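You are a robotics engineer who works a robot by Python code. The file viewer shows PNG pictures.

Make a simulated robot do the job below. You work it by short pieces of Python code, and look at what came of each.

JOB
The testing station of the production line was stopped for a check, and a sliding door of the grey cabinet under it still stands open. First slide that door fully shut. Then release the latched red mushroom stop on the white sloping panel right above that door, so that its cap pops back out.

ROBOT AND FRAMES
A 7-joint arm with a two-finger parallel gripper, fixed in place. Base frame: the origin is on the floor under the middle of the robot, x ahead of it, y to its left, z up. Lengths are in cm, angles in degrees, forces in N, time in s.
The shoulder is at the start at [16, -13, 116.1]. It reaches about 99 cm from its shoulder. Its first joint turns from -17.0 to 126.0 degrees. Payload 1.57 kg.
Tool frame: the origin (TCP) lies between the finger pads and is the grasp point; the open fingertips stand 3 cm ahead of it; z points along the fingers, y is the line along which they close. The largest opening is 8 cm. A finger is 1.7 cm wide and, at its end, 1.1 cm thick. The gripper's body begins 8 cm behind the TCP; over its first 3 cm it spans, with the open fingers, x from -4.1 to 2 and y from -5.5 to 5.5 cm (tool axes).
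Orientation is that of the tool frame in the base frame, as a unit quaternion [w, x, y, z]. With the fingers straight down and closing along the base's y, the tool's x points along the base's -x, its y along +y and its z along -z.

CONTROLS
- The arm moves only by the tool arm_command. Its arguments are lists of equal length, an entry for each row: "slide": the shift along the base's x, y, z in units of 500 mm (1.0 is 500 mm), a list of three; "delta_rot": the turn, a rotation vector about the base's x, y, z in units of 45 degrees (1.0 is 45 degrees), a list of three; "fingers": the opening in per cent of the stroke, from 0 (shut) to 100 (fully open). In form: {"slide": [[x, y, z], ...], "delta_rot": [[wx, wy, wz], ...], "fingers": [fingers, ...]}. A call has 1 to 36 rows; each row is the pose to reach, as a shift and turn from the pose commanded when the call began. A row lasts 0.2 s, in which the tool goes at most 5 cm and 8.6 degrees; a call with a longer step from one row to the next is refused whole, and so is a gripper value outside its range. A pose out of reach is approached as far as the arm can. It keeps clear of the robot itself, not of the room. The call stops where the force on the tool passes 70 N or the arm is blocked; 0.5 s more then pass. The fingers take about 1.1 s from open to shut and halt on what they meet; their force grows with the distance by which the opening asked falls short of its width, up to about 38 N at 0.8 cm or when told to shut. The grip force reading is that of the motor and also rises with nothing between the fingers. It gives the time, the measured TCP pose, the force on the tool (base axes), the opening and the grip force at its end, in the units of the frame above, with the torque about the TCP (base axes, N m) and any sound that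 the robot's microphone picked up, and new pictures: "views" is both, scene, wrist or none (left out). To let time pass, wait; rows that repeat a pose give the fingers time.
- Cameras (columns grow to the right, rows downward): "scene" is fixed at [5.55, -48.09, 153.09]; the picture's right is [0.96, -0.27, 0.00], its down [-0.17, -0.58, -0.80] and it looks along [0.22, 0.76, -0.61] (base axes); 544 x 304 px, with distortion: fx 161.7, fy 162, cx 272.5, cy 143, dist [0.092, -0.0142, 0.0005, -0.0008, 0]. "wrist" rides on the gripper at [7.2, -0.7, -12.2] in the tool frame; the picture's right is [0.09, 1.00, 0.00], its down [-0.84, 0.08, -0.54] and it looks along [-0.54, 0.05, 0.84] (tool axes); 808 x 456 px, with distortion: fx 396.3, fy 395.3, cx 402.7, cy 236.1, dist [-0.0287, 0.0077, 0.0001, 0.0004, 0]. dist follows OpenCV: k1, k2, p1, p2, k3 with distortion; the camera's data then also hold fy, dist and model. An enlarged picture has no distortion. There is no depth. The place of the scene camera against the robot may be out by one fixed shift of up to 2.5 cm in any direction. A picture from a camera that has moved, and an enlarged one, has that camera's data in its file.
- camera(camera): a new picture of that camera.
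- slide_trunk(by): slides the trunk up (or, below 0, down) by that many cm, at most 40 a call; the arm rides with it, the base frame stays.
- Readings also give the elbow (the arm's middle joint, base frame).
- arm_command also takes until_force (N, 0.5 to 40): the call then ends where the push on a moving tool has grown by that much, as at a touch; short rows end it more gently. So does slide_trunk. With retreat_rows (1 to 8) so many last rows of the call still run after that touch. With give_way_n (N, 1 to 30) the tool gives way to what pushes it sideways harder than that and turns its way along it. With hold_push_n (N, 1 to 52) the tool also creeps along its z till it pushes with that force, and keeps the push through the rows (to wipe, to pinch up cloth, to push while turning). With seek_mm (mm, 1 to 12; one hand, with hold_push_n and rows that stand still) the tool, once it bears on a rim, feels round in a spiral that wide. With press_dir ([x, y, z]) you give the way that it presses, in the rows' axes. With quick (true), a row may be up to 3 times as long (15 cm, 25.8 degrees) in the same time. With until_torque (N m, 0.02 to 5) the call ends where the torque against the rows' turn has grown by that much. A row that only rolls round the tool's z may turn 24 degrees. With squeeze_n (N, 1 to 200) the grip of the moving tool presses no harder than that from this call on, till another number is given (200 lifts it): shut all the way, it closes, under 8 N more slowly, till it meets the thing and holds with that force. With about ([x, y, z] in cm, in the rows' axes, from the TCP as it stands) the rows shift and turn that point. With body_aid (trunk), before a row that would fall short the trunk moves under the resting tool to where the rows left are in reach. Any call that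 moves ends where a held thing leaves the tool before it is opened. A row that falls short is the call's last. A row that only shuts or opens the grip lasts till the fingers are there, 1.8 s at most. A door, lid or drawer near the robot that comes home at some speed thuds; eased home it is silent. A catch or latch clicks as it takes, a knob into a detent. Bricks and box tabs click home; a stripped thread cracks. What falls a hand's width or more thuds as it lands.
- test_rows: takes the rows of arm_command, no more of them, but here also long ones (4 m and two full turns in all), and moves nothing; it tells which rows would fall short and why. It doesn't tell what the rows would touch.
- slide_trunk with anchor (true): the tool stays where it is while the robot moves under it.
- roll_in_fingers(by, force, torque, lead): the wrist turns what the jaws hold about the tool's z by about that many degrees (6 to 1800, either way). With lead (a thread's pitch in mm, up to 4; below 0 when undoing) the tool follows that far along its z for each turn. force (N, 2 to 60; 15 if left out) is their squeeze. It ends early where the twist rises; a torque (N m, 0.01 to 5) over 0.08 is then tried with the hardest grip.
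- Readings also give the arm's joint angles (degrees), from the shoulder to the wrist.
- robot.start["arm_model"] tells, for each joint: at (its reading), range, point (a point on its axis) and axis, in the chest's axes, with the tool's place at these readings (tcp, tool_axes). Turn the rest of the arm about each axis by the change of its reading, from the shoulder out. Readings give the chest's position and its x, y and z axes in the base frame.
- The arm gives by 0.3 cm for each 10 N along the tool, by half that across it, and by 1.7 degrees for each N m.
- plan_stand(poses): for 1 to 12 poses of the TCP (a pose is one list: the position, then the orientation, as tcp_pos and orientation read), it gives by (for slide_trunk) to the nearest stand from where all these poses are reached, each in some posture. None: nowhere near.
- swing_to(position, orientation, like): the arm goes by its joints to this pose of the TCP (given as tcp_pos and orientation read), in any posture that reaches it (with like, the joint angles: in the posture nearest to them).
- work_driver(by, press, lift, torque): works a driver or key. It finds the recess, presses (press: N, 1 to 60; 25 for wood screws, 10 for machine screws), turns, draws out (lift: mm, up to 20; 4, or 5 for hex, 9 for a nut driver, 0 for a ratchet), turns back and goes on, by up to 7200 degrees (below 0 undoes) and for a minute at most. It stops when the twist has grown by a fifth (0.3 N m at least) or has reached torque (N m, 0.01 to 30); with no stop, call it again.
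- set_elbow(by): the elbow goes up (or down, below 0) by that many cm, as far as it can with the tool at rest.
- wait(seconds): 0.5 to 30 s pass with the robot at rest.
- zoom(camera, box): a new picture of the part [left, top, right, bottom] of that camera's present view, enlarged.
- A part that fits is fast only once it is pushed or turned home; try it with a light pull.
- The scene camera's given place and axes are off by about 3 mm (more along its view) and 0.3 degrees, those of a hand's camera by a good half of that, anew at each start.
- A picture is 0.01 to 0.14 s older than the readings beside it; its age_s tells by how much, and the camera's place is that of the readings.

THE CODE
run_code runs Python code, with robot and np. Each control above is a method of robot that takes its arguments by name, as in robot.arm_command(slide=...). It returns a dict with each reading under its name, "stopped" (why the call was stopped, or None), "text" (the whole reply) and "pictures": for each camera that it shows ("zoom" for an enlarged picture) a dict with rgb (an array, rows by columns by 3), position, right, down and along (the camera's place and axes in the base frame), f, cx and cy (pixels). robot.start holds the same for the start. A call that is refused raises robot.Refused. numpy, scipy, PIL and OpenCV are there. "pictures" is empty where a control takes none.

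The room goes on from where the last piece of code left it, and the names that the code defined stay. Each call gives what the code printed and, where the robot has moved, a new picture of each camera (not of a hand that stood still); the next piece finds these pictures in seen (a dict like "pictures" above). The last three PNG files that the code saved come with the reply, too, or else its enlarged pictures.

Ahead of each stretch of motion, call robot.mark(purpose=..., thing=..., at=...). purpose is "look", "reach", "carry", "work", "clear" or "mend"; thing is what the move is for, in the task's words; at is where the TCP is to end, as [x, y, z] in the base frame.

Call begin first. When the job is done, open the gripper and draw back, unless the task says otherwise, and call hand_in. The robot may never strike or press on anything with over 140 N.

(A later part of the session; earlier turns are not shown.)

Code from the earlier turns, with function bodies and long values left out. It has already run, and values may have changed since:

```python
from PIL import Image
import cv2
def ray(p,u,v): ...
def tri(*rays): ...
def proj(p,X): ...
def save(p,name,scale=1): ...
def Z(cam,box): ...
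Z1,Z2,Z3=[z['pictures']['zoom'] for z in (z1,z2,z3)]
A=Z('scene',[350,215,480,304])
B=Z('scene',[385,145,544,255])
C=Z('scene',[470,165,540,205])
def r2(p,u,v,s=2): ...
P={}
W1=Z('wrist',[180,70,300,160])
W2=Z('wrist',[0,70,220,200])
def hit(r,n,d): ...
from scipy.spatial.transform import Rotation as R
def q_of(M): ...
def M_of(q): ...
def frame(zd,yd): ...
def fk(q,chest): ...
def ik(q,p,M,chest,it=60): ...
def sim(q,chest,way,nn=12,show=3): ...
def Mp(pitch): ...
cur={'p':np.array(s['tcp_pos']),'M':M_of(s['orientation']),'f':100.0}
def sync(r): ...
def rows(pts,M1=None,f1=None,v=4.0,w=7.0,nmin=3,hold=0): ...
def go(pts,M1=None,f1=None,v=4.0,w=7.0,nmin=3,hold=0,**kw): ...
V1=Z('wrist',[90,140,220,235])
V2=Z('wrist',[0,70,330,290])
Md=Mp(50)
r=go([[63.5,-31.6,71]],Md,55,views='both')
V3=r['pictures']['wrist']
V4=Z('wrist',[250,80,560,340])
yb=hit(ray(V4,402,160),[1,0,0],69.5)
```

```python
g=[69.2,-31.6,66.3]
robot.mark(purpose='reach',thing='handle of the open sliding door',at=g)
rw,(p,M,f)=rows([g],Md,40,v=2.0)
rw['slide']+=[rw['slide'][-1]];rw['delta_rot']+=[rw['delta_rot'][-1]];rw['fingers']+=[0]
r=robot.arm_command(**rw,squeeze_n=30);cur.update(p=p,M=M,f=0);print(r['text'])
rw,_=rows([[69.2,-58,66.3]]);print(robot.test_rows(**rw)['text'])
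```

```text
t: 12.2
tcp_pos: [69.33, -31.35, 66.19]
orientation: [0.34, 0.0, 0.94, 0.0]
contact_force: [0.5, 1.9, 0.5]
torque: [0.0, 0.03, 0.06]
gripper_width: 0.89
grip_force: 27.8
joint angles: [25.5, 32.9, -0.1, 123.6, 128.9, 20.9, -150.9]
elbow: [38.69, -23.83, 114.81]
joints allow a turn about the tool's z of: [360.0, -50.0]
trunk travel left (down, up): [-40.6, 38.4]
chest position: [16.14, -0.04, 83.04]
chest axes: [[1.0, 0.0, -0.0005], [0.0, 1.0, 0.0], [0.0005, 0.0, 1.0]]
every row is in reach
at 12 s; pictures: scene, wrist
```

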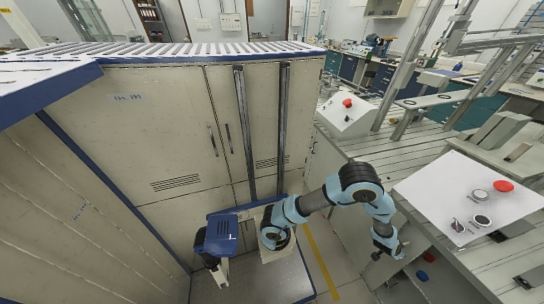

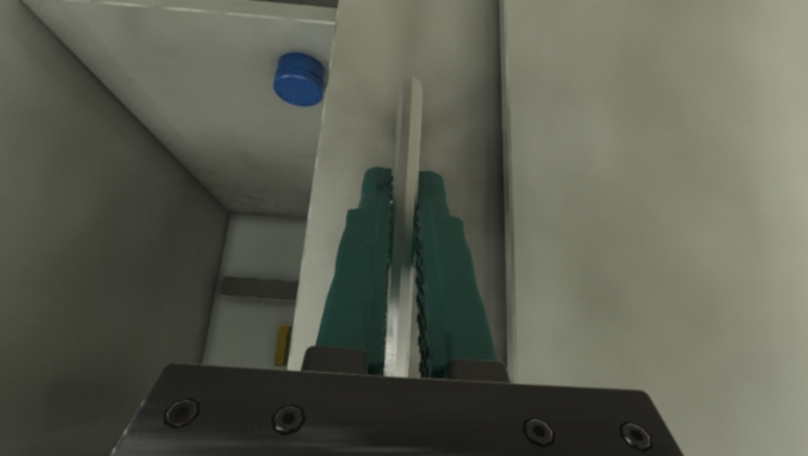

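```python
robot.mark(purpose='work',thing='sliding door of the grey cabinet',at=[69.2,-55.6,66.3])
r=go([[69.2,-52.0,66.3]],v=1.8)
if not r['stopped'] and np.linalg.norm(r['contact_force'])<30:
    r=go([[69.2,-57.5,66.3]],v=0.4,until_force=10)
```

```text
t: 15.5
tcp_pos: [69.22, -51.96, 66.29]
orientation: [0.34, -0.001, 0.94, 0.002]
contact_force: [-0.8, 3.6, 2.2]
torque: [-0.03, 0.02, 0.06]
gripper_width: 0.89
grip_force: 28.3
joint angles: [46.1, 43.3, 1.3, 99.9, 76.7, 27.0, -113.4]
elbow: [37.53, -34.99, 109.89]
joints allow a turn about the tool's z of: [280.0, -180.0]
trunk travel left (down, up): [-40.6, 38.4]
chest position: [16.03, -0.01, 83.11]
chest axes: [[1.0, 0.0, -0.0004], [0.0, 1.0, 0.0002], [0.0004, -0.0002, 1.0]]
t: 19.1
tcp_pos: [69.21, -56.56, 66.26]
orientation: [0.34, -0.001, 0.94, 0.001]
contact_force: [-1.8, 2.6, -0.6]
torque: [-0.15, -0.15, -0.02]
gripper_width: 0.89
grip_force: 28.1
joint angles: [47.2, 46.6, -1.7, 92.5, 70.4, 31.7, -107.5]
elbow: [37.6, -36.53, 107.83]
joints allow a turn about the tool's z of: [280.0, -170.0]
trunk travel left (down, up): [-40.7, 38.3]
chest position: [16.04, -0.03, 83.11]
chest axes: [[1.0, -0.0002, -0.0005], [0.0002, 1.0, 0.0003], [0.0005, -0.0003, 1.0]]
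heard: thud
stopped in row 16: the force on the tool changed by as much as was asked; the commanded pose now lies on the row's line, as far along as the tool got
at 19 s; pictures: scene, wrist
```

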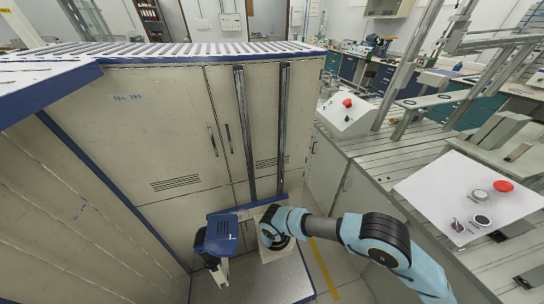

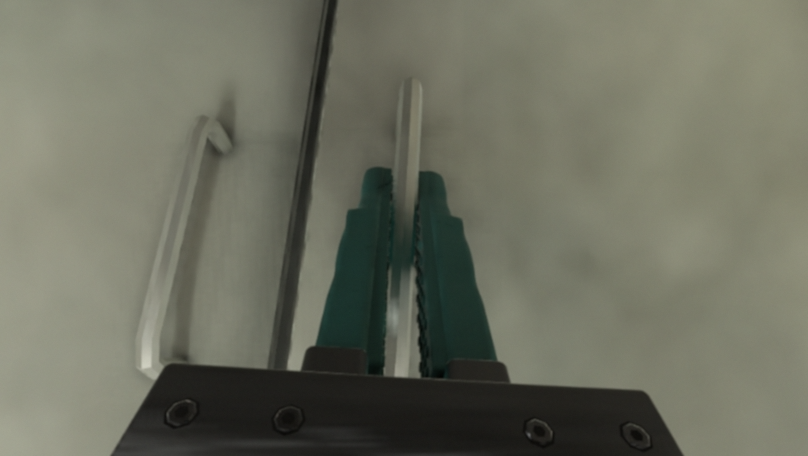

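```python
V5=Z('wrist',[130,0,500,380]);save(V5,'a.png')
n0=np.array([-np.sin(np.radians(43.5)),0,np.cos(np.radians(43.5))])
Mr=frame(-n0,[0,1,0])
pre=P['red']+10*n0;print(pre)
rw,_=rows([[63,-56,73],[62.5,-49,92],[70,-39,109],pre],Mr,80)
print(len(rw['slide']),robot.test_rows(**rw)['text'])
print((np.array(rw['slide'])*50+cur['p']).round(1))
```

```text
[ 80.81022743 -32.24476371 114.40798469]
19 every row is in reach
[[ 68.6 -56.5  66.8]
 [ 66.9 -56.5  68.4]
 [ 64.2 -56.3  71.3]
 [ 62.2 -55.7  74.6]
 [ 61.2 -54.6  78.2]
 [ 61.  -53.3  81.9]
 [ 61.3 -51.9  85.6]
 [ 61.9 -50.3  89.1]
 [ 62.6 -48.7  92.6]
 [ 63.5 -47.   96.1]
 [ 64.4 -45.3  99.5]
 [ 65.6 -43.4 102.7]
 [ 67.2 -41.5 105.7]
 [ 69.4 -39.5 108.4]
 [ 72.  -37.5 110.5]
 [ 75.  -35.6 112.1]
 [ 78.2 -33.7 113.4]
 [ 80.2 -32.6 114.2]
 [ 80.8 -32.2 114.4]]
at 19 s; pictures: scene, wrist, a.png
```

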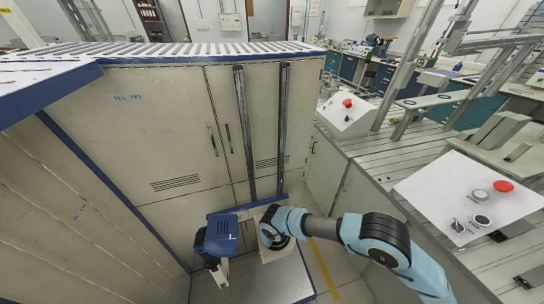

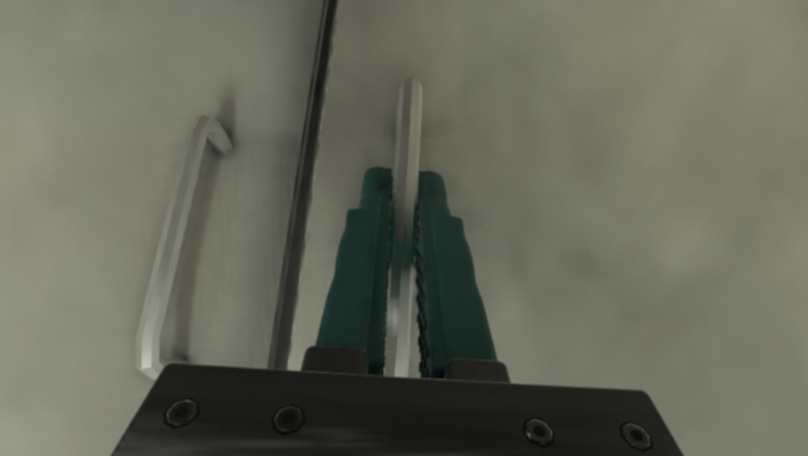

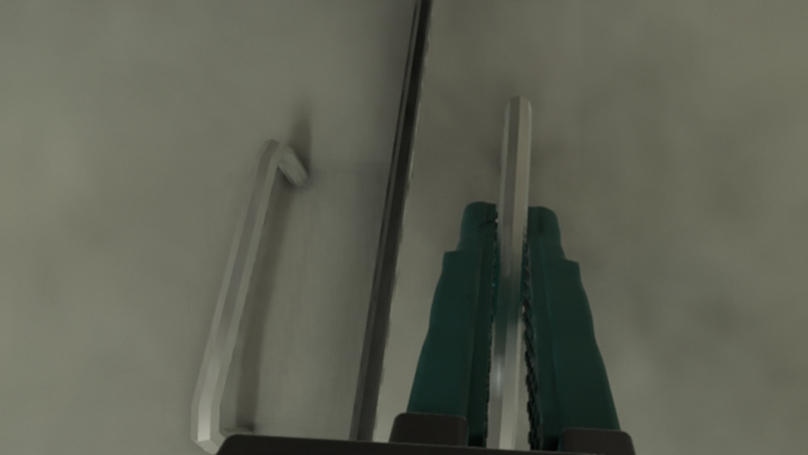

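```python
b=[63.5,-56.5,72]
robot.mark(purpose='clear',thing='handle of the sliding door',at=b)
cur['f']=42.0
rw,(p,M,f)=rows([b],Md,50,v=3.0)
rw['slide']=[[0,0,0]]+rw['slide'];rw['delta_rot']=[[0,0,0]]+rw['delta_rot'];rw['fingers']=[42]+rw['fingers']
r=robot.arm_command(**rw,views='wrist');cur.update(p=p,M=M,f=f);print(r['text'])
V6=r['pictures']['wrist'];save(V6,'a.png')
if not r['stopped']:
    robot.mark(purpose='reach',thing='red mushroom stop on the white sloping panel',at=(P['red']+1.7*n0).round(1).tolist())
    r=go([[62.5,-49,92],[70,-39,109],pre],Mr,80,views='wrist')
    V7=r['pictures']['wrist']
    V8=Z('wrist',[280,40,530,220]);save(V8,'b.png')
```

```text
t: 21.4
tcp_pos: [63.47, -56.54, 71.92]
orientation: [0.344, -0.001, 0.939, -0.001]
contact_force: [0.4, -0.4, 0.1]
torque: [-0.02, 0.05, -0.01]
gripper_width: 3.99
grip_force: 0.0
joint angles: [51.0, 37.2, -2.5, 100.3, 67.8, 35.3, -108.1]
elbow: [32.89, -34.43, 112.76]
joints allow a turn about the tool's z of: [280.0, -170.0]
trunk travel left (down, up): [-40.7, 38.3]
chest position: [16.04, -0.02, 83.11]
chest axes: [[1.0, 0.0, -0.0005], [0.0, 1.0, 0.0004], [0.0005, -0.0004, 1.0]]
t: 25.8
tcp_pos: [80.74, -32.17, 114.37]
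orientation: [0.371, 0.001, 0.929, -0.002]
contact_force: [-0.7, 0.0, -0.2]
torque: [-0.03, -0.01, -0.02]
gripper_width: 6.29
grip_force: 0.0
joint angles: [17.0, 22.3, -7.1, 55.0, 20.1, 62.8, -25.2]
elbow: [33.92, -19.03, 118.99]
joints allow a turn about the tool's z of: [210.0, -160.0]
trunk travel left (down, up): [-40.7, 38.3]
chest position: [16.04, 0.01, 83.12]
chest axes: [[1.0, 0.0001, -0.0005], [-0.0001, 1.0, 0.0], [0.0005, 0.0, 1.0]]
at 26 s; pictures: scene, wrist, a.png, b.png
```

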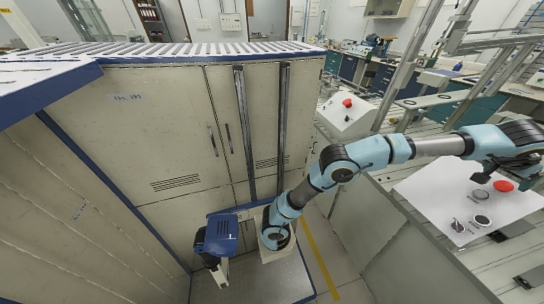

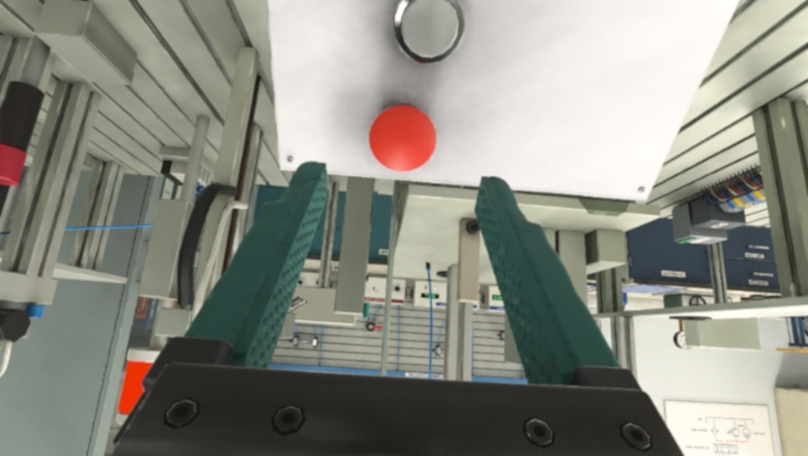

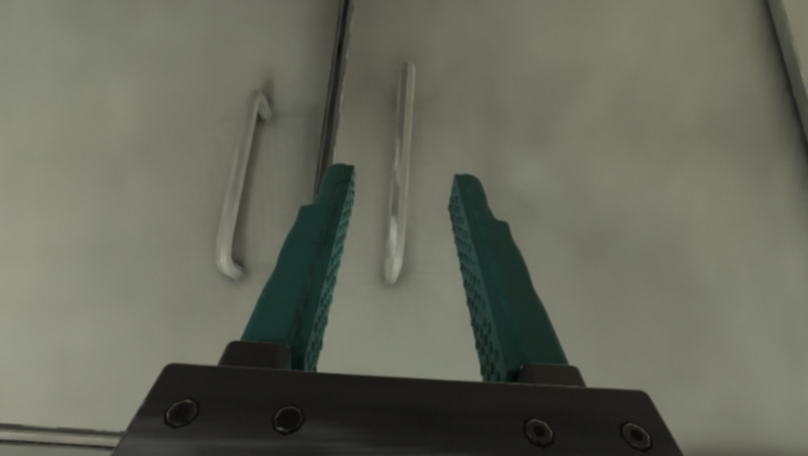

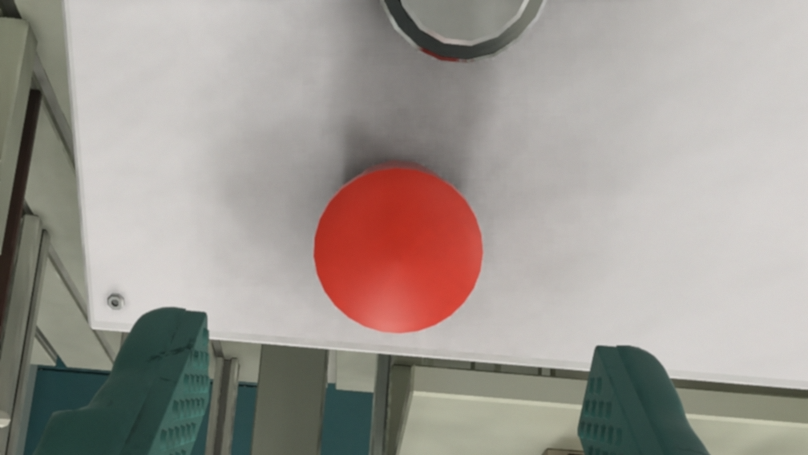

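```python
V9=Z('wrist',[570,140,710,220]);save(V9,'a.png')
C2=Z('scene',[470,165,540,205]);save(C2,'b.png',2)
print('fr',tri(ray(V8,115,300),ray(Z3,213,364)),tri(ray(V8,115,300),r2(B,953,297)))
print('fl',tri(ray(V7,641,189),ray(Z3,539,383)),tri(ray(V7,641,189),r2(B,507,38)))
print('cap',tri(ray(V8,398,249),ray(Z3,302,332)),tri(ray(V8,398,249),r2(C,530,315)))
def redmask(p):
    a=p['rgb'].astype(int);m=((a[...,0]-a[...,1]>55)&(a[...,0]>135)).astype(np.uint8)
    c=proj(p,P['red']);nn,lab,st,ce=cv2.connectedComponentsWithStats(m)
    i=max(range(1,nn),key=lambda i:st[i,4]/(20+np.linalg.norm(ce[i]-c))**2)
    return (lab==i).astype(np.uint8)
def cont(p):
    cs,_=cv2.findContours(redmask(p),cv2.RETR_EXTERNAL,cv2.CHAIN_APPROX_NONE);return max(cs,key=len)[:,0,:].astype(float)
from scipy.optimize import least_squares
def fitcap(ps,nv):
    rs=[[ray(p,*uv) for uv in cont(p)[::4]] for p in ps]
    def res(x):
        out=[]
        for rr in rs:
            for r_ in rr: out.append(np.linalg.norm(hit(r_,nv,nv@x[:3])-x[:3])-x[3])
        return out
    o=least_squares(res,np.r_[P['red'],2],loss='cauchy',f_scale=0.05);return o.x.round(2),np.median(np.abs(o.fun)).round(3)
print(fitcap([V8,Z3],n0),fitcap([V8,C],n0),fitcap([V8,C,Z3],n0))
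# slope from the panel's side edges in the wrist view
def edge_n(p,a,b):
    m=np.cross(ray(p,*a)[1],ray(p,*b)[1]);return m/np.linalg.norm(m)
e1=edge_n(V8,(64,0),(90,328));e2=edge_n(V7,(738,0),(645,203));e3=edge_n(B,(526,551),(990,300));e4=edge_n(B,(196,240),(506,26));e5=edge_n(Z3,(274,30),(203,375))
u=np.linalg.svd(np.array([e1,e2,e3,e4,e5]))[2][-1];u*=np.sign(u[0]);print(u,np.degrees(np.arctan2(u[2],u[0])))
```

```text
fr (array([ 91.34341369, -39.39312241, 107.78200006]), [0.03, 0.03]) (array([ 89.82143743, -39.08914146, 108.19737028]), [0.26, 0.26])
fl (array([ 91.2245351 , -15.85972997, 107.77364102]), [0.09, 0.09]) (array([ 90.74786747, -16.0503432 , 107.71858614]), [0.34, 0.34])
cap (array([ 87.77679141, -32.29298445, 107.49088885]), [0.04, 0.04]) (array([ 86.16324157, -32.39753935, 108.09679815]), [0.25, 0.25])
(array([ 87.6 , -32.31, 107.74,   1.9 ]), np.float64(0.01)) (array([ 85.33, -32.52, 108.29,   1.83]), np.float64(0.134)) (array([ 87.6 , -32.31, 107.73,   1.9 ]), np.float64(0.028))
[0.71739139 0.04005232 0.69551808] 44.11307258258339
at 26 s; pictures: a.png, b.png
```

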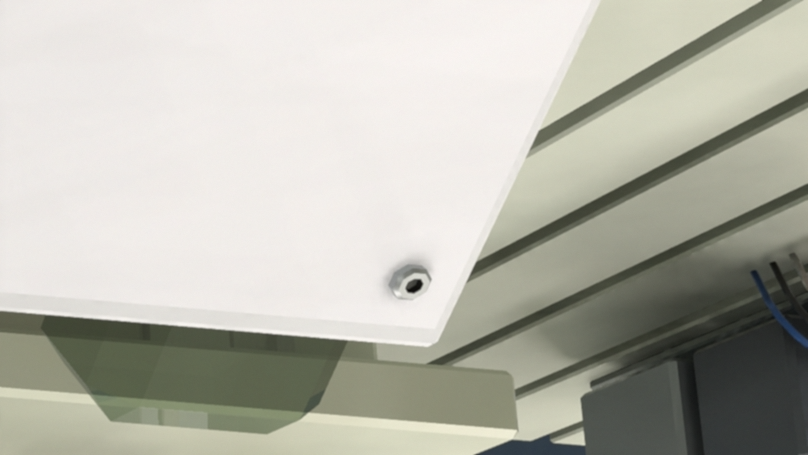

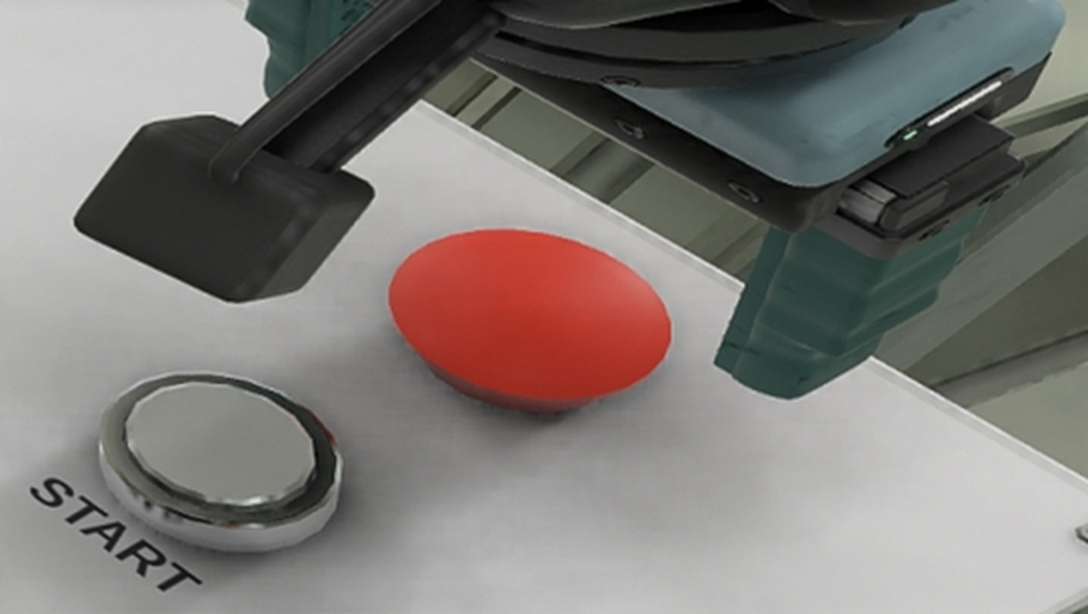

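```python
obs={'fr':([r2(B,953,297)],[ray(V8,115,300),ray(Z3,213,364)]),
'fl':([r2(B,507,38)],[ray(V9,413,284),ray(Z3,539,383)]),
'nr':([r2(B,521,533)],[ray(Z3,280,39)]),
'b1':([r2(B,129,200)],[ray(Z3,685,61)]),'b2':([r2(B,176,190)],[ray(Z3,683,112)]),
'cap':([r2(C,528,315)],[ray(V8,398,249),ray(Z3,302,332)]),
'tf':([r2(A,535,200)],[ray(V4,381,375),ray(V1,296,390),ray(W1,335,343)])}
def allp(o): return {k:tri(*([(a+o,b) for a,b in sc]+wr)) for k,(sc,wr) in obs.items()}
def res(o):
    out=[]
    for k,(sc,wr) in obs.items():
        rr=[(a+o,b) for a,b in sc]+wr;X,_=tri(*rr)
        for a,b in rr: out+=list(np.cross(X-a,b))
    return out
o=least_squares(res,np.zeros(3)).x;print(o);Q=allp(o)
for k,v in Q.items():print(k,v[0].round(2),v[1])
d=Q['fr'][0]-Q['nr'][0];sl=np.degrees(np.arctan2(d[2],d[0]));print(sl)
assert 41<sl<47
n1=np.array([-np.sin(np.radians(sl)),0,np.cos(np.radians(sl))])
cap=np.array([87.65,-32.3,107.68])
Mg=frame(-n1,[0,1,0])@R.from_euler('z',-15,degrees=True).as_matrix()
g=cap+1.7*n1
robot.mark(purpose='reach',thing='red mushroom stop on the white sloping panel',at=g.round(1).tolist())
r=go([g],Mg,68,v=1.8,views='wrist')
V10=Z('wrist',[280,100,530,280]);save(V10,'a.png')
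print(fitcap([V8,Z3,V10],n1),fitcap([V8,V10],n1))
```

```text
[-0.74372092 -0.28886017  1.09028038]
fr [ 91.14 -39.26 107.9 ] [0.05, 0.09, 0.05]
fl [ 91.13 -15.81 107.85] [0.04, 0.11, 0.08]
nr [ 73.06 -39.31  90.56] [0.03, 0.03]
b1 [73.91 -8.14 86.58] [0.0, 0.0]
b2 [78.89 -8.35 86.59] [0.02, 0.02]
cap [ 87.73 -32.26 107.54] [0.04, 0.05, 0.05]
tf [ 73.61 -31.63  72.1 ] [0.12, 0.07, 0.09, 0.14]
43.81409883347627
t: 27.6
tcp_pos: [86.28, -32.31, 108.98]
orientation: [0.371, -0.118, 0.92, -0.049]
contact_force: [0.3, -0.9, 0.1]
torque: [-0.03, 0.0, 0.01]
gripper_width: 5.59
grip_force: 0.1
joint angles: [17.5, 29.5, -3.8, 52.5, 18.6, 57.1, -39.1]
elbow: [38.19, -20.13, 116.37]
joints allow a turn about the tool's z of: [220.0, -140.0]
trunk travel left (down, up): [-40.7, 38.3]
chest position: [16.05, 0.01, 83.12]
chest axes: [[1.0, 0.0, -0.0006], [0.0, 1.0, 0.0001], [0.0006, -0.0001, 1.0]]
(array([ 87.16, -32.29, 107.98,   1.84]), np.float64(0.022)) (array([ 87.01, -32.31, 108.04,   1.82]), np.float64(0.017))
at 28 s; pictures: scene, wrist, a.png
```

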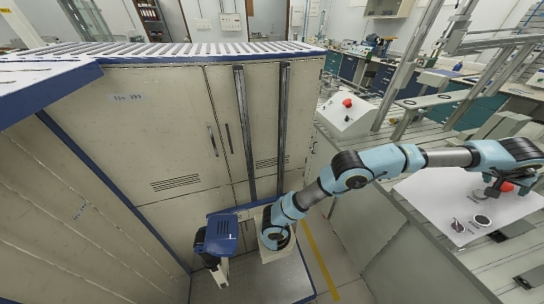

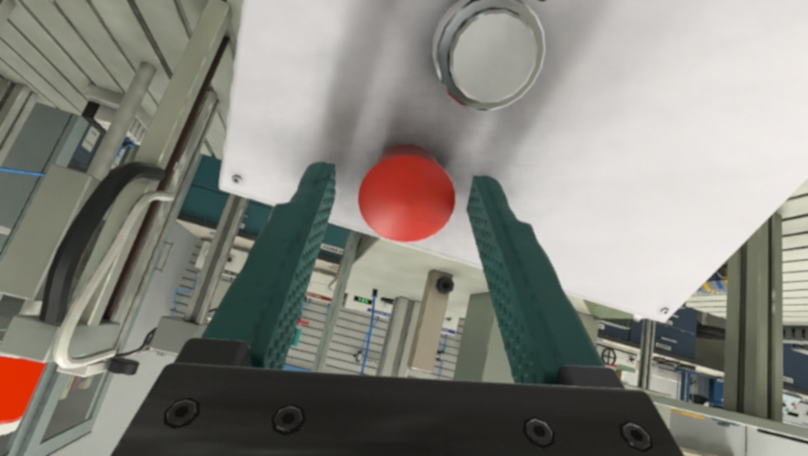

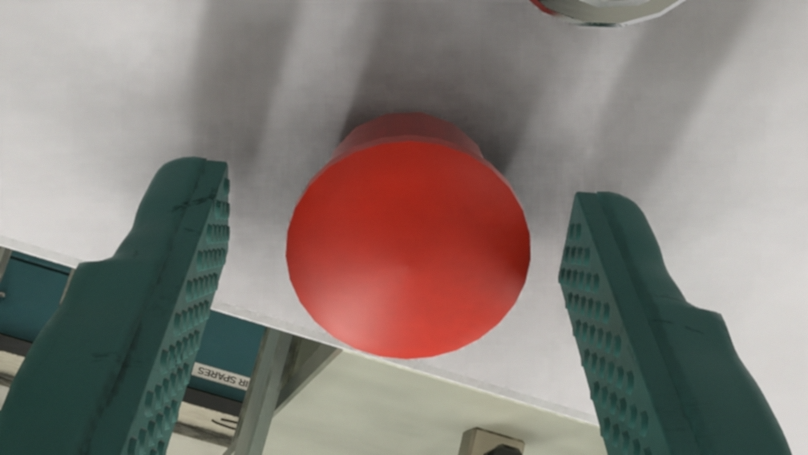

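```python
pts10=[(287,245),(295,208),(320,172),(360,146),(410,136),(460,150),(505,182),(524,215),(530,252),(520,293),(492,328),(450,351),(405,358),(355,348),(315,320),(295,288)]
rs=[ray(V10,*uv) for uv in pts10]*3+[ray(V8,*uv) for uv in cont(V8)[::10]]+[ray(Z3,*uv) for uv in cont(Z3)[::4]]
def res(x): return [np.linalg.norm(hit(r_,n1,n1@x[:3])-x[:3])-x[3] for r_ in rs]
oo=least_squares(res,np.r_[cap,1.9],loss='cauchy',f_scale=0.05);print(oo.x,np.median(np.abs(oo.fun)))
Mm=M_of(r['orientation']);pm=np.array(r['tcp_pos'])
print('cap in tool',Mm.T@(oo.x[:3]-pm))
for rad in (1.8,1.9,2.0):
    o3=least_squares(lambda x:[np.linalg.norm(hit(ray(V10,*uv),n1,n1@x)-x)-rad for uv in pts10],cap);print(rad,o3.x.round(2),(Mm.T@(o3.x-pm)).round(2))
for sy in(-1,1):
    for sx in (-0.6,0,0.6): print(sy,sx,proj(V10,pm+Mm@np.array([sx,sy*2.8,3])).round(0))
print(tri(ray(seen['wrist'],237,178),ray(V8,115,300),ray(Z3,213,364)),tri(ray(seen['wrist'],664,310),ray(V9,413,284),ray(Z3,539,383)))
C3=Z('scene',[470,165,540,205]);save(C3,'b.png',2)
```

```text
[ 87.37898693 -32.25631683 107.85949778   1.8797155 ] 0.037965760627975964
cap in tool [-0.02790839  0.05240698  1.56928456]
1.8 [ 86.73 -32.35 108.11] [0.28 0.03 0.94]
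1.9 [ 87.48 -32.21 107.83] [-0.09  0.08  1.66]
2.0 [ 88.24 -32.08 107.56] [-0.47  0.12  2.38]
-1 -0.6 [233. 231.]
-1 0 [233. 198.]
-1 0.6 [234. 164.]
1 -0.6 [563. 258.]
1 0 [569. 227.]
1 0.6 [576. 194.]
(array([ 91.22139516, -39.3078214 , 107.88423488]), [0.05, 0.07, 0.04]) (array([ 91.13492629, -15.83387712, 107.87788213]), [0.03, 0.08, 0.11])
at 28 s; pictures: b.png
```

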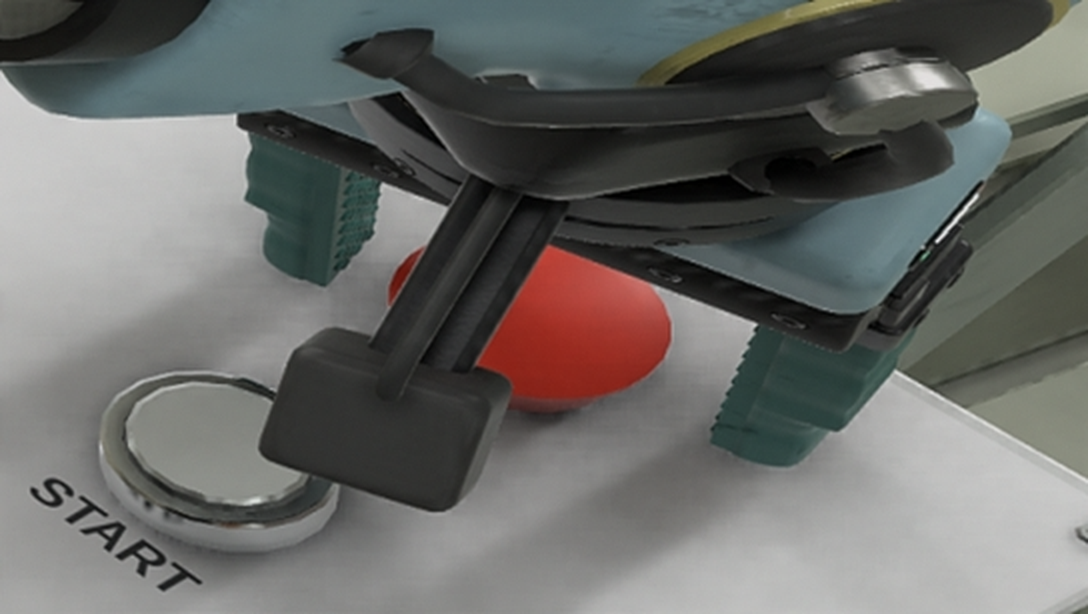

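```python
cap0=oo.x[:3].copy()
robot.mark(purpose='work',thing='red mushroom stop: twist to release',at=cur['p'].round(1).tolist())
r=robot.arm_command(slide=[[0,0,0]],delta_rot=[[0,0,0]],fingers=[0],squeeze_n=20);cur['f']=0;print(r['text'])
if 3.2<r['gripper_width']<4.3:
    M1=cur['M']@R.from_euler('z',50,degrees=True).as_matrix()
    r=go([cur['p']],M1,0,w=5,until_torque=0.4,views='wrist')
    print('turned',np.degrees(R.from_matrix(Mg.T@M_of(r['orientation'])).as_rotvec()).round(1))
V11=Z('wrist',[280,100,530,280]);save(V11,'a.png')
C4=Z('scene',[470,165,540,205]);save(C4,'b.png',2)
```

```text
t: 28.7
tcp_pos: [86.29, -32.11, 108.88]
orientation: [0.372, -0.12, 0.919, -0.048]
contact_force: [0.8, 1.4, -0.4]
mean force: [0.1, 0.63, -0.25]
torque: [0.03, 0.01, 0.0]
gripper_width: 3.71
grip_force: 17.5
joint angles: [17.4, 29.3, -3.7, 53.0, 18.7, 56.7, -39.3]
elbow: [38.0, -19.98, 116.45]
joints allow a turn about the tool's z of: [220.0, -140.0]
trunk travel left (down, up): [-40.7, 38.3]
chest position: [16.05, 0.02, 83.12]
chest axes: [[1.0, 0.0, -0.0006], [0.0, 1.0, 0.0], [0.0006, 0.0, 1.0]]
t: 31.3
tcp_pos: [86.46, -32.23, 108.82]
orientation: [0.374, 0.025, 0.927, 0.009]
contact_force: [1.1, 0.8, -0.1]
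torque: [0.19, -0.05, -0.16]
gripper_width: 3.67
grip_force: 18.0
joint angles: [16.0, 29.5, -6.4, 52.7, 20.5, 57.2, -22.1]
elbow: [38.26, -19.77, 116.24]
joints allow a turn about the tool's z of: [210.0, -160.0]
trunk travel left (down, up): [-40.7, 38.3]
chest position: [16.06, 0.01, 83.12]
chest axes: [[1.0, 0.0, -0.0006], [0.0, 1.0, 0.0], [0.0006, 0.0, 1.0]]
stopped in row 7: the torque grew by the amount asked; the commanded pose is now the measured one
turned [ 0.1 -0.1 18. ]
at 31 s; pictures: scene, wrist, a.png, b.png
```

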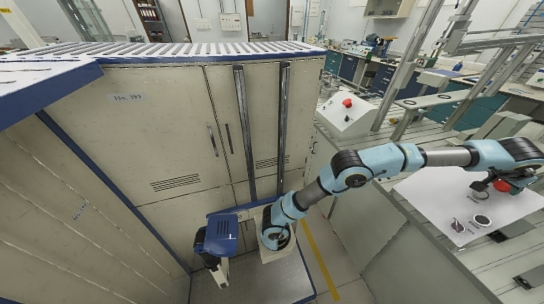

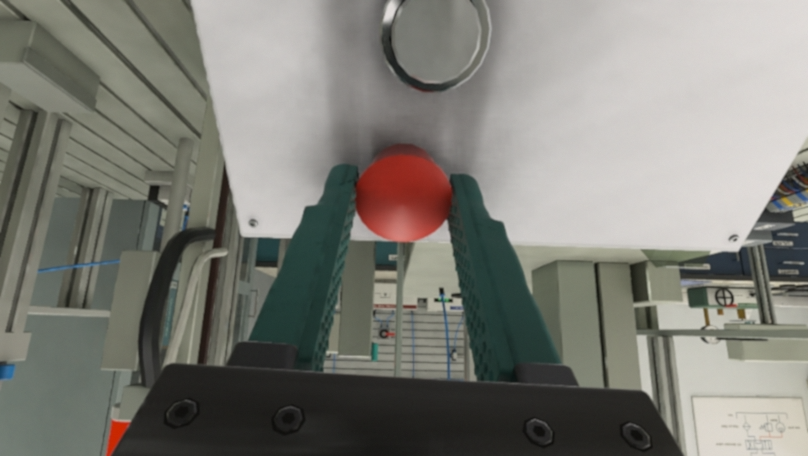

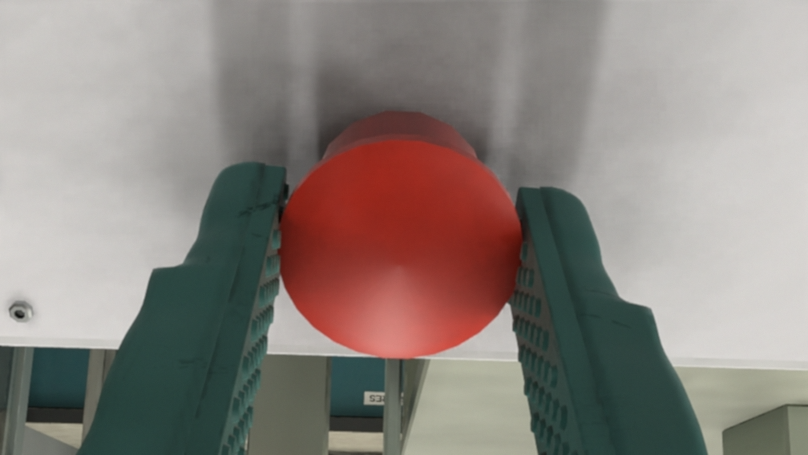

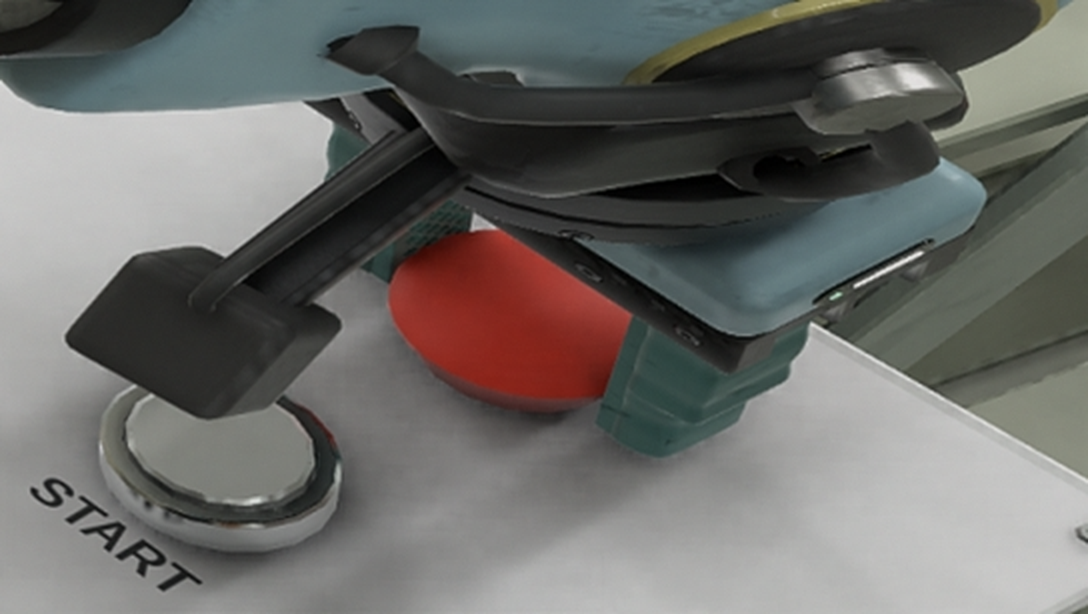

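```python
def crop(p): return Image.fromarray(p['rgb'][105:215,185:345]).resize((800,550),Image.BICUBIC)
im=Image.new('RGB',(1600,550));im.paste(crop(C3),(0,0));im.paste(crop(C4),(800,0));im.save('a.png')
V12=Z('wrist',[335,135,470,211]);save(V12,'b.png')
print(np.array(r['torque'])@M_of(r['orientation']))
```

```text
[-0.02837798 -0.04806357  0.24715296]
at 31 s; pictures: a.png, b.png
```

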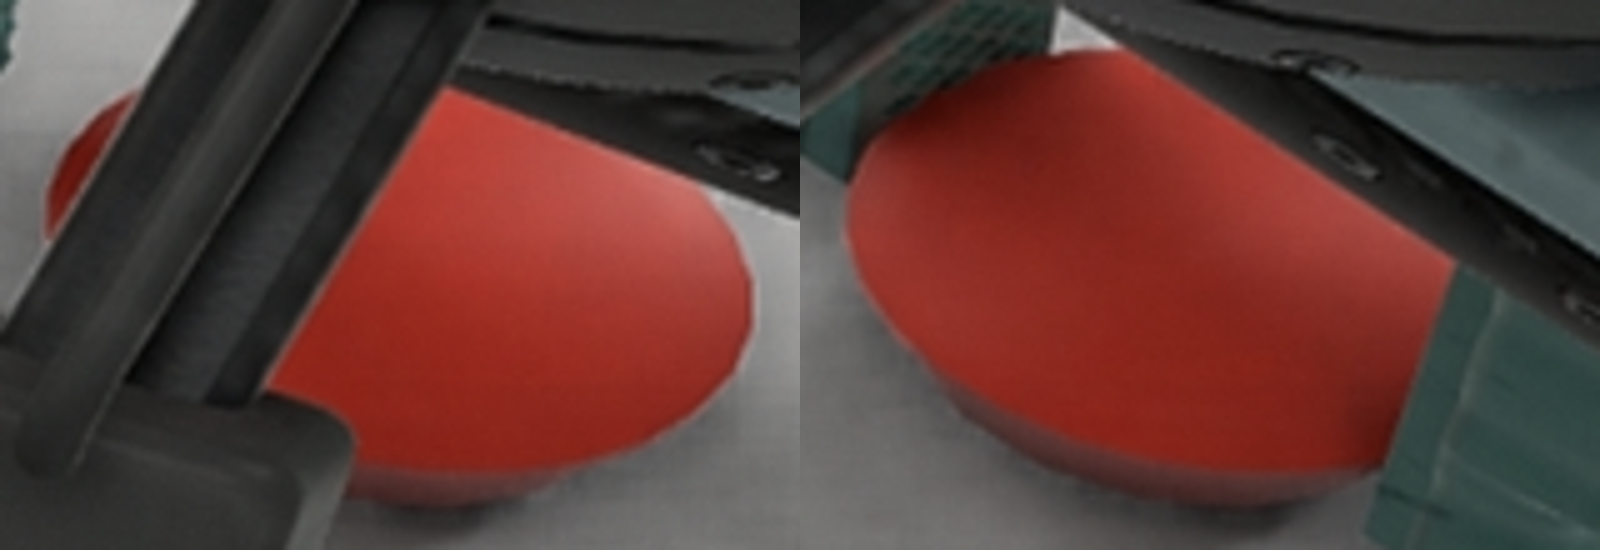

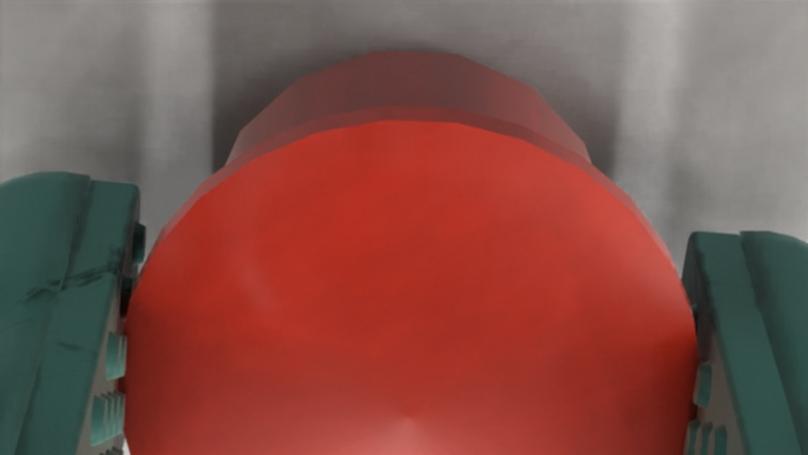

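```python
p_before=cur['p'].copy()
tgt=cur['p']+1.4*n1
robot.mark(purpose='work',thing='red mushroom stop: pull out to release',at=tgt.round(1).tolist())
r=go([tgt],None,0,v=0.25,until_force=30,squeeze_n=36,views='wrist')
print('moved',(np.array(r['tcp_pos'])-p_before)@n1,'F',np.array(r['contact_force'])@n1)
V13=Z('wrist',[280,100,530,280]);save(V13,'a.png')
C5=Z('scene',[470,165,540,205]);save(C5,'b.png',2)
```

```text
t: 33.1
tcp_pos: [85.81, -32.22, 109.42]
orientation: [0.376, 0.023, 0.926, 0.009]
contact_force: [9.6, 2.6, -5.5]
torque: [0.12, -0.15, -0.29]
gripper_width: 3.66
grip_force: 36.6
joint angles: [16.3, 28.3, -6.2, 53.8, 20.5, 56.9, -22.6]
elbow: [37.51, -19.77, 116.89]
joints allow a turn about the tool's z of: [210.0, -160.0]
trunk travel left (down, up): [-40.7, 38.3]
chest position: [16.08, 0.07, 83.09]
chest axes: [[1.0, 0.0, -0.0012], [0.0, 1.0, 0.0001], [0.0012, -0.0001, 1.0]]
heard: click
moved 0.8829624260983714 F -10.615023663450177
at 33 s; pictures: scene, wrist, a.png, b.png
```

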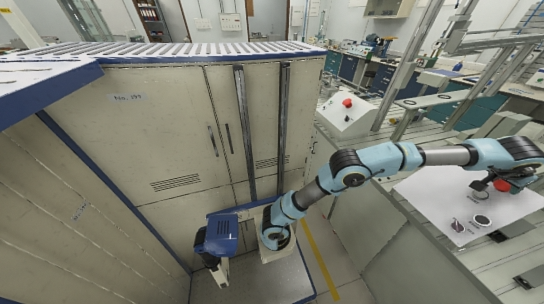

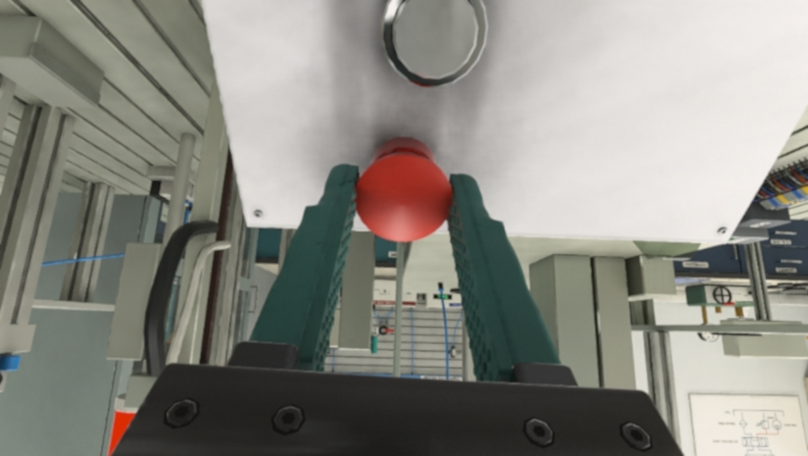

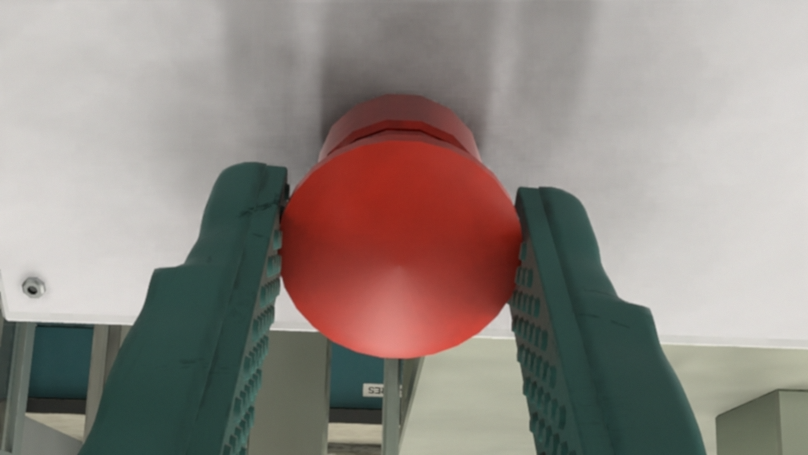

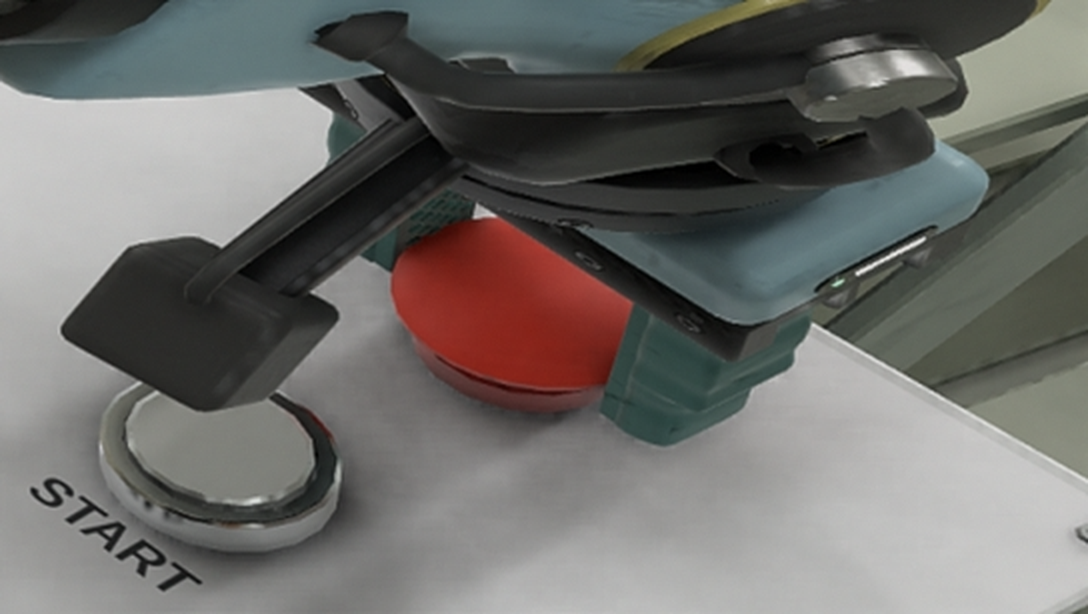

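```python
b=cap0+17*n1
robot.mark(purpose='clear',thing='red mushroom stop',at=b.round(1).tolist())
cur['f']=72.0
rw,(p,M,f)=rows([b],None,100,v=3.0)
rw['slide']=[[0,0,0]]+rw['slide'];rw['delta_rot']=[[0,0,0]]+rw['delta_rot'];rw['fingers']=[72]+rw['fingers']
r=robot.arm_command(**rw);cur.update(p=p,M=M,f=f);print(r['text'])
C6=Z('scene',[470,165,540,205])
im=Image.new('RGB',(1088,307));im.paste(Image.fromarray(C['rgb']),(0,0));im.paste(Image.fromarray(C6['rgb']),(544,0));im.save('a.png')
B2=Z('scene',[385,145,544,255]);save(B2,'b.png',2)
A2=Z('scene',[330,160,544,304]);save(A2,'c.png',2)
c0=cont(C);c6=cont(C6);print(c0.min(0),c0.max(0),c6.min(0),c6.max(0),proj(C,cap0+0.8*n1-o)-proj(C,cap0-o))
print('handle y after release',hit(ray(V6,402,160),[1,0,0],69.2))
```

```text
t: 36.9
tcp_pos: [75.58, -32.22, 120.07]
orientation: [0.373, 0.018, 0.927, 0.009]
contact_force: [0.3, -0.4, 0.0]
torque: [0.03, 0.02, 0.03]
gripper_width: 7.93
grip_force: 0.2
joint angles: [19.7, 17.3, -6.3, 52.8, 20.1, 69.8, -22.6]
elbow: [30.7, -18.77, 120.51]
joints allow a turn about the tool's z of: [200.0, -150.0]
trunk travel left (down, up): [-40.7, 38.3]
chest position: [15.98, -0.05, 83.1]
chest axes: [[1.0, 0.0, -0.0005], [0.0, 1.0, 0.0], [0.0005, 0.0, 1.0]]
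[194. 114.] [335. 199.] [195. 108.] [337. 194.] [ 1.65325105 -5.93152772]
handle y after release [ 69.2        -56.55049365  66.49894328]
at 37 s; pictures: scene, wrist, a.png, b.png, c.png
```

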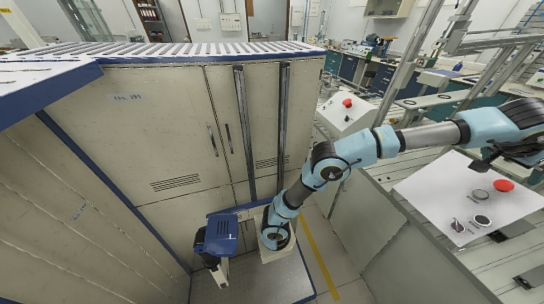

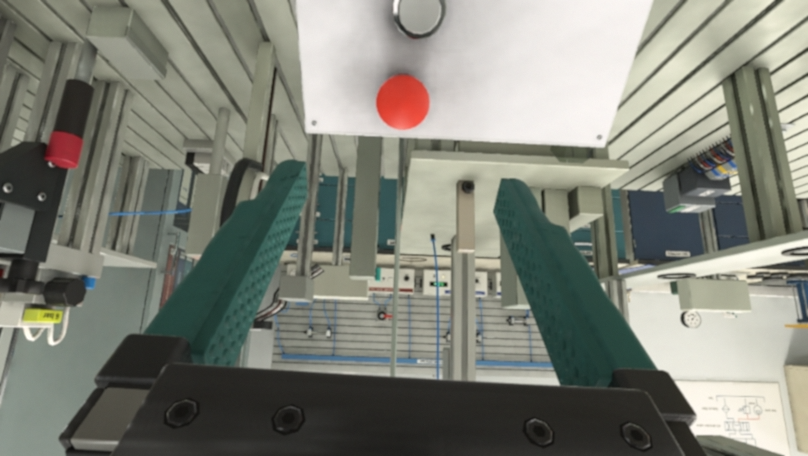

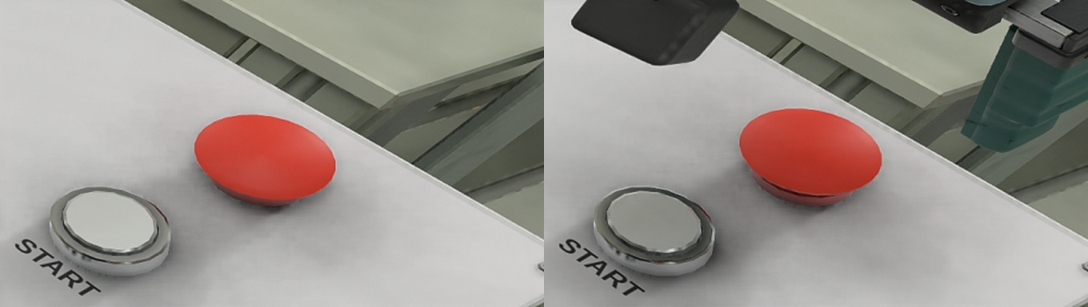

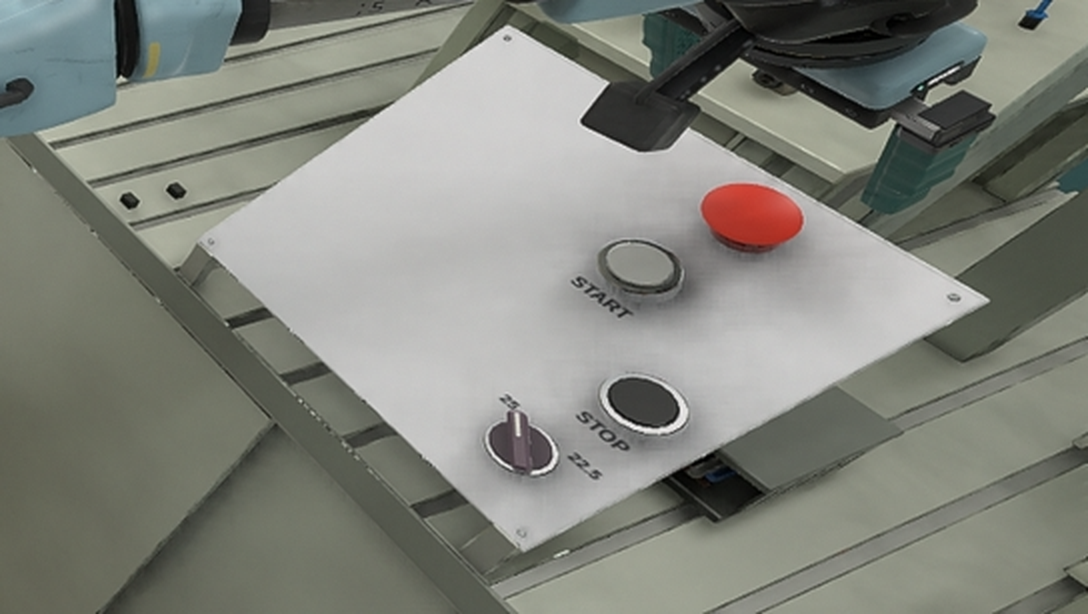

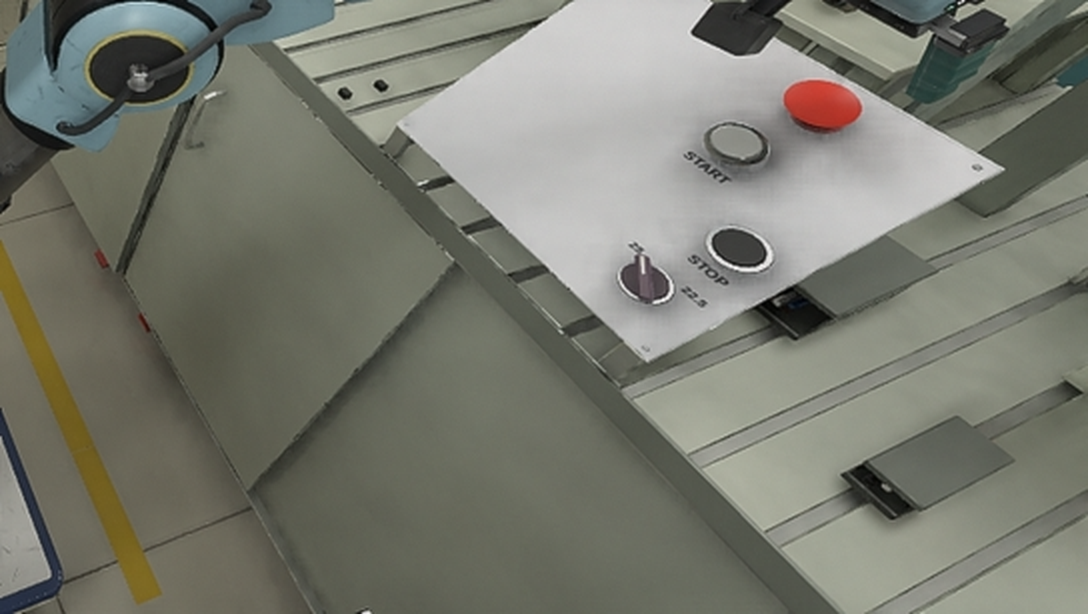

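Request:
hand_in()

```text
Handed in.
```

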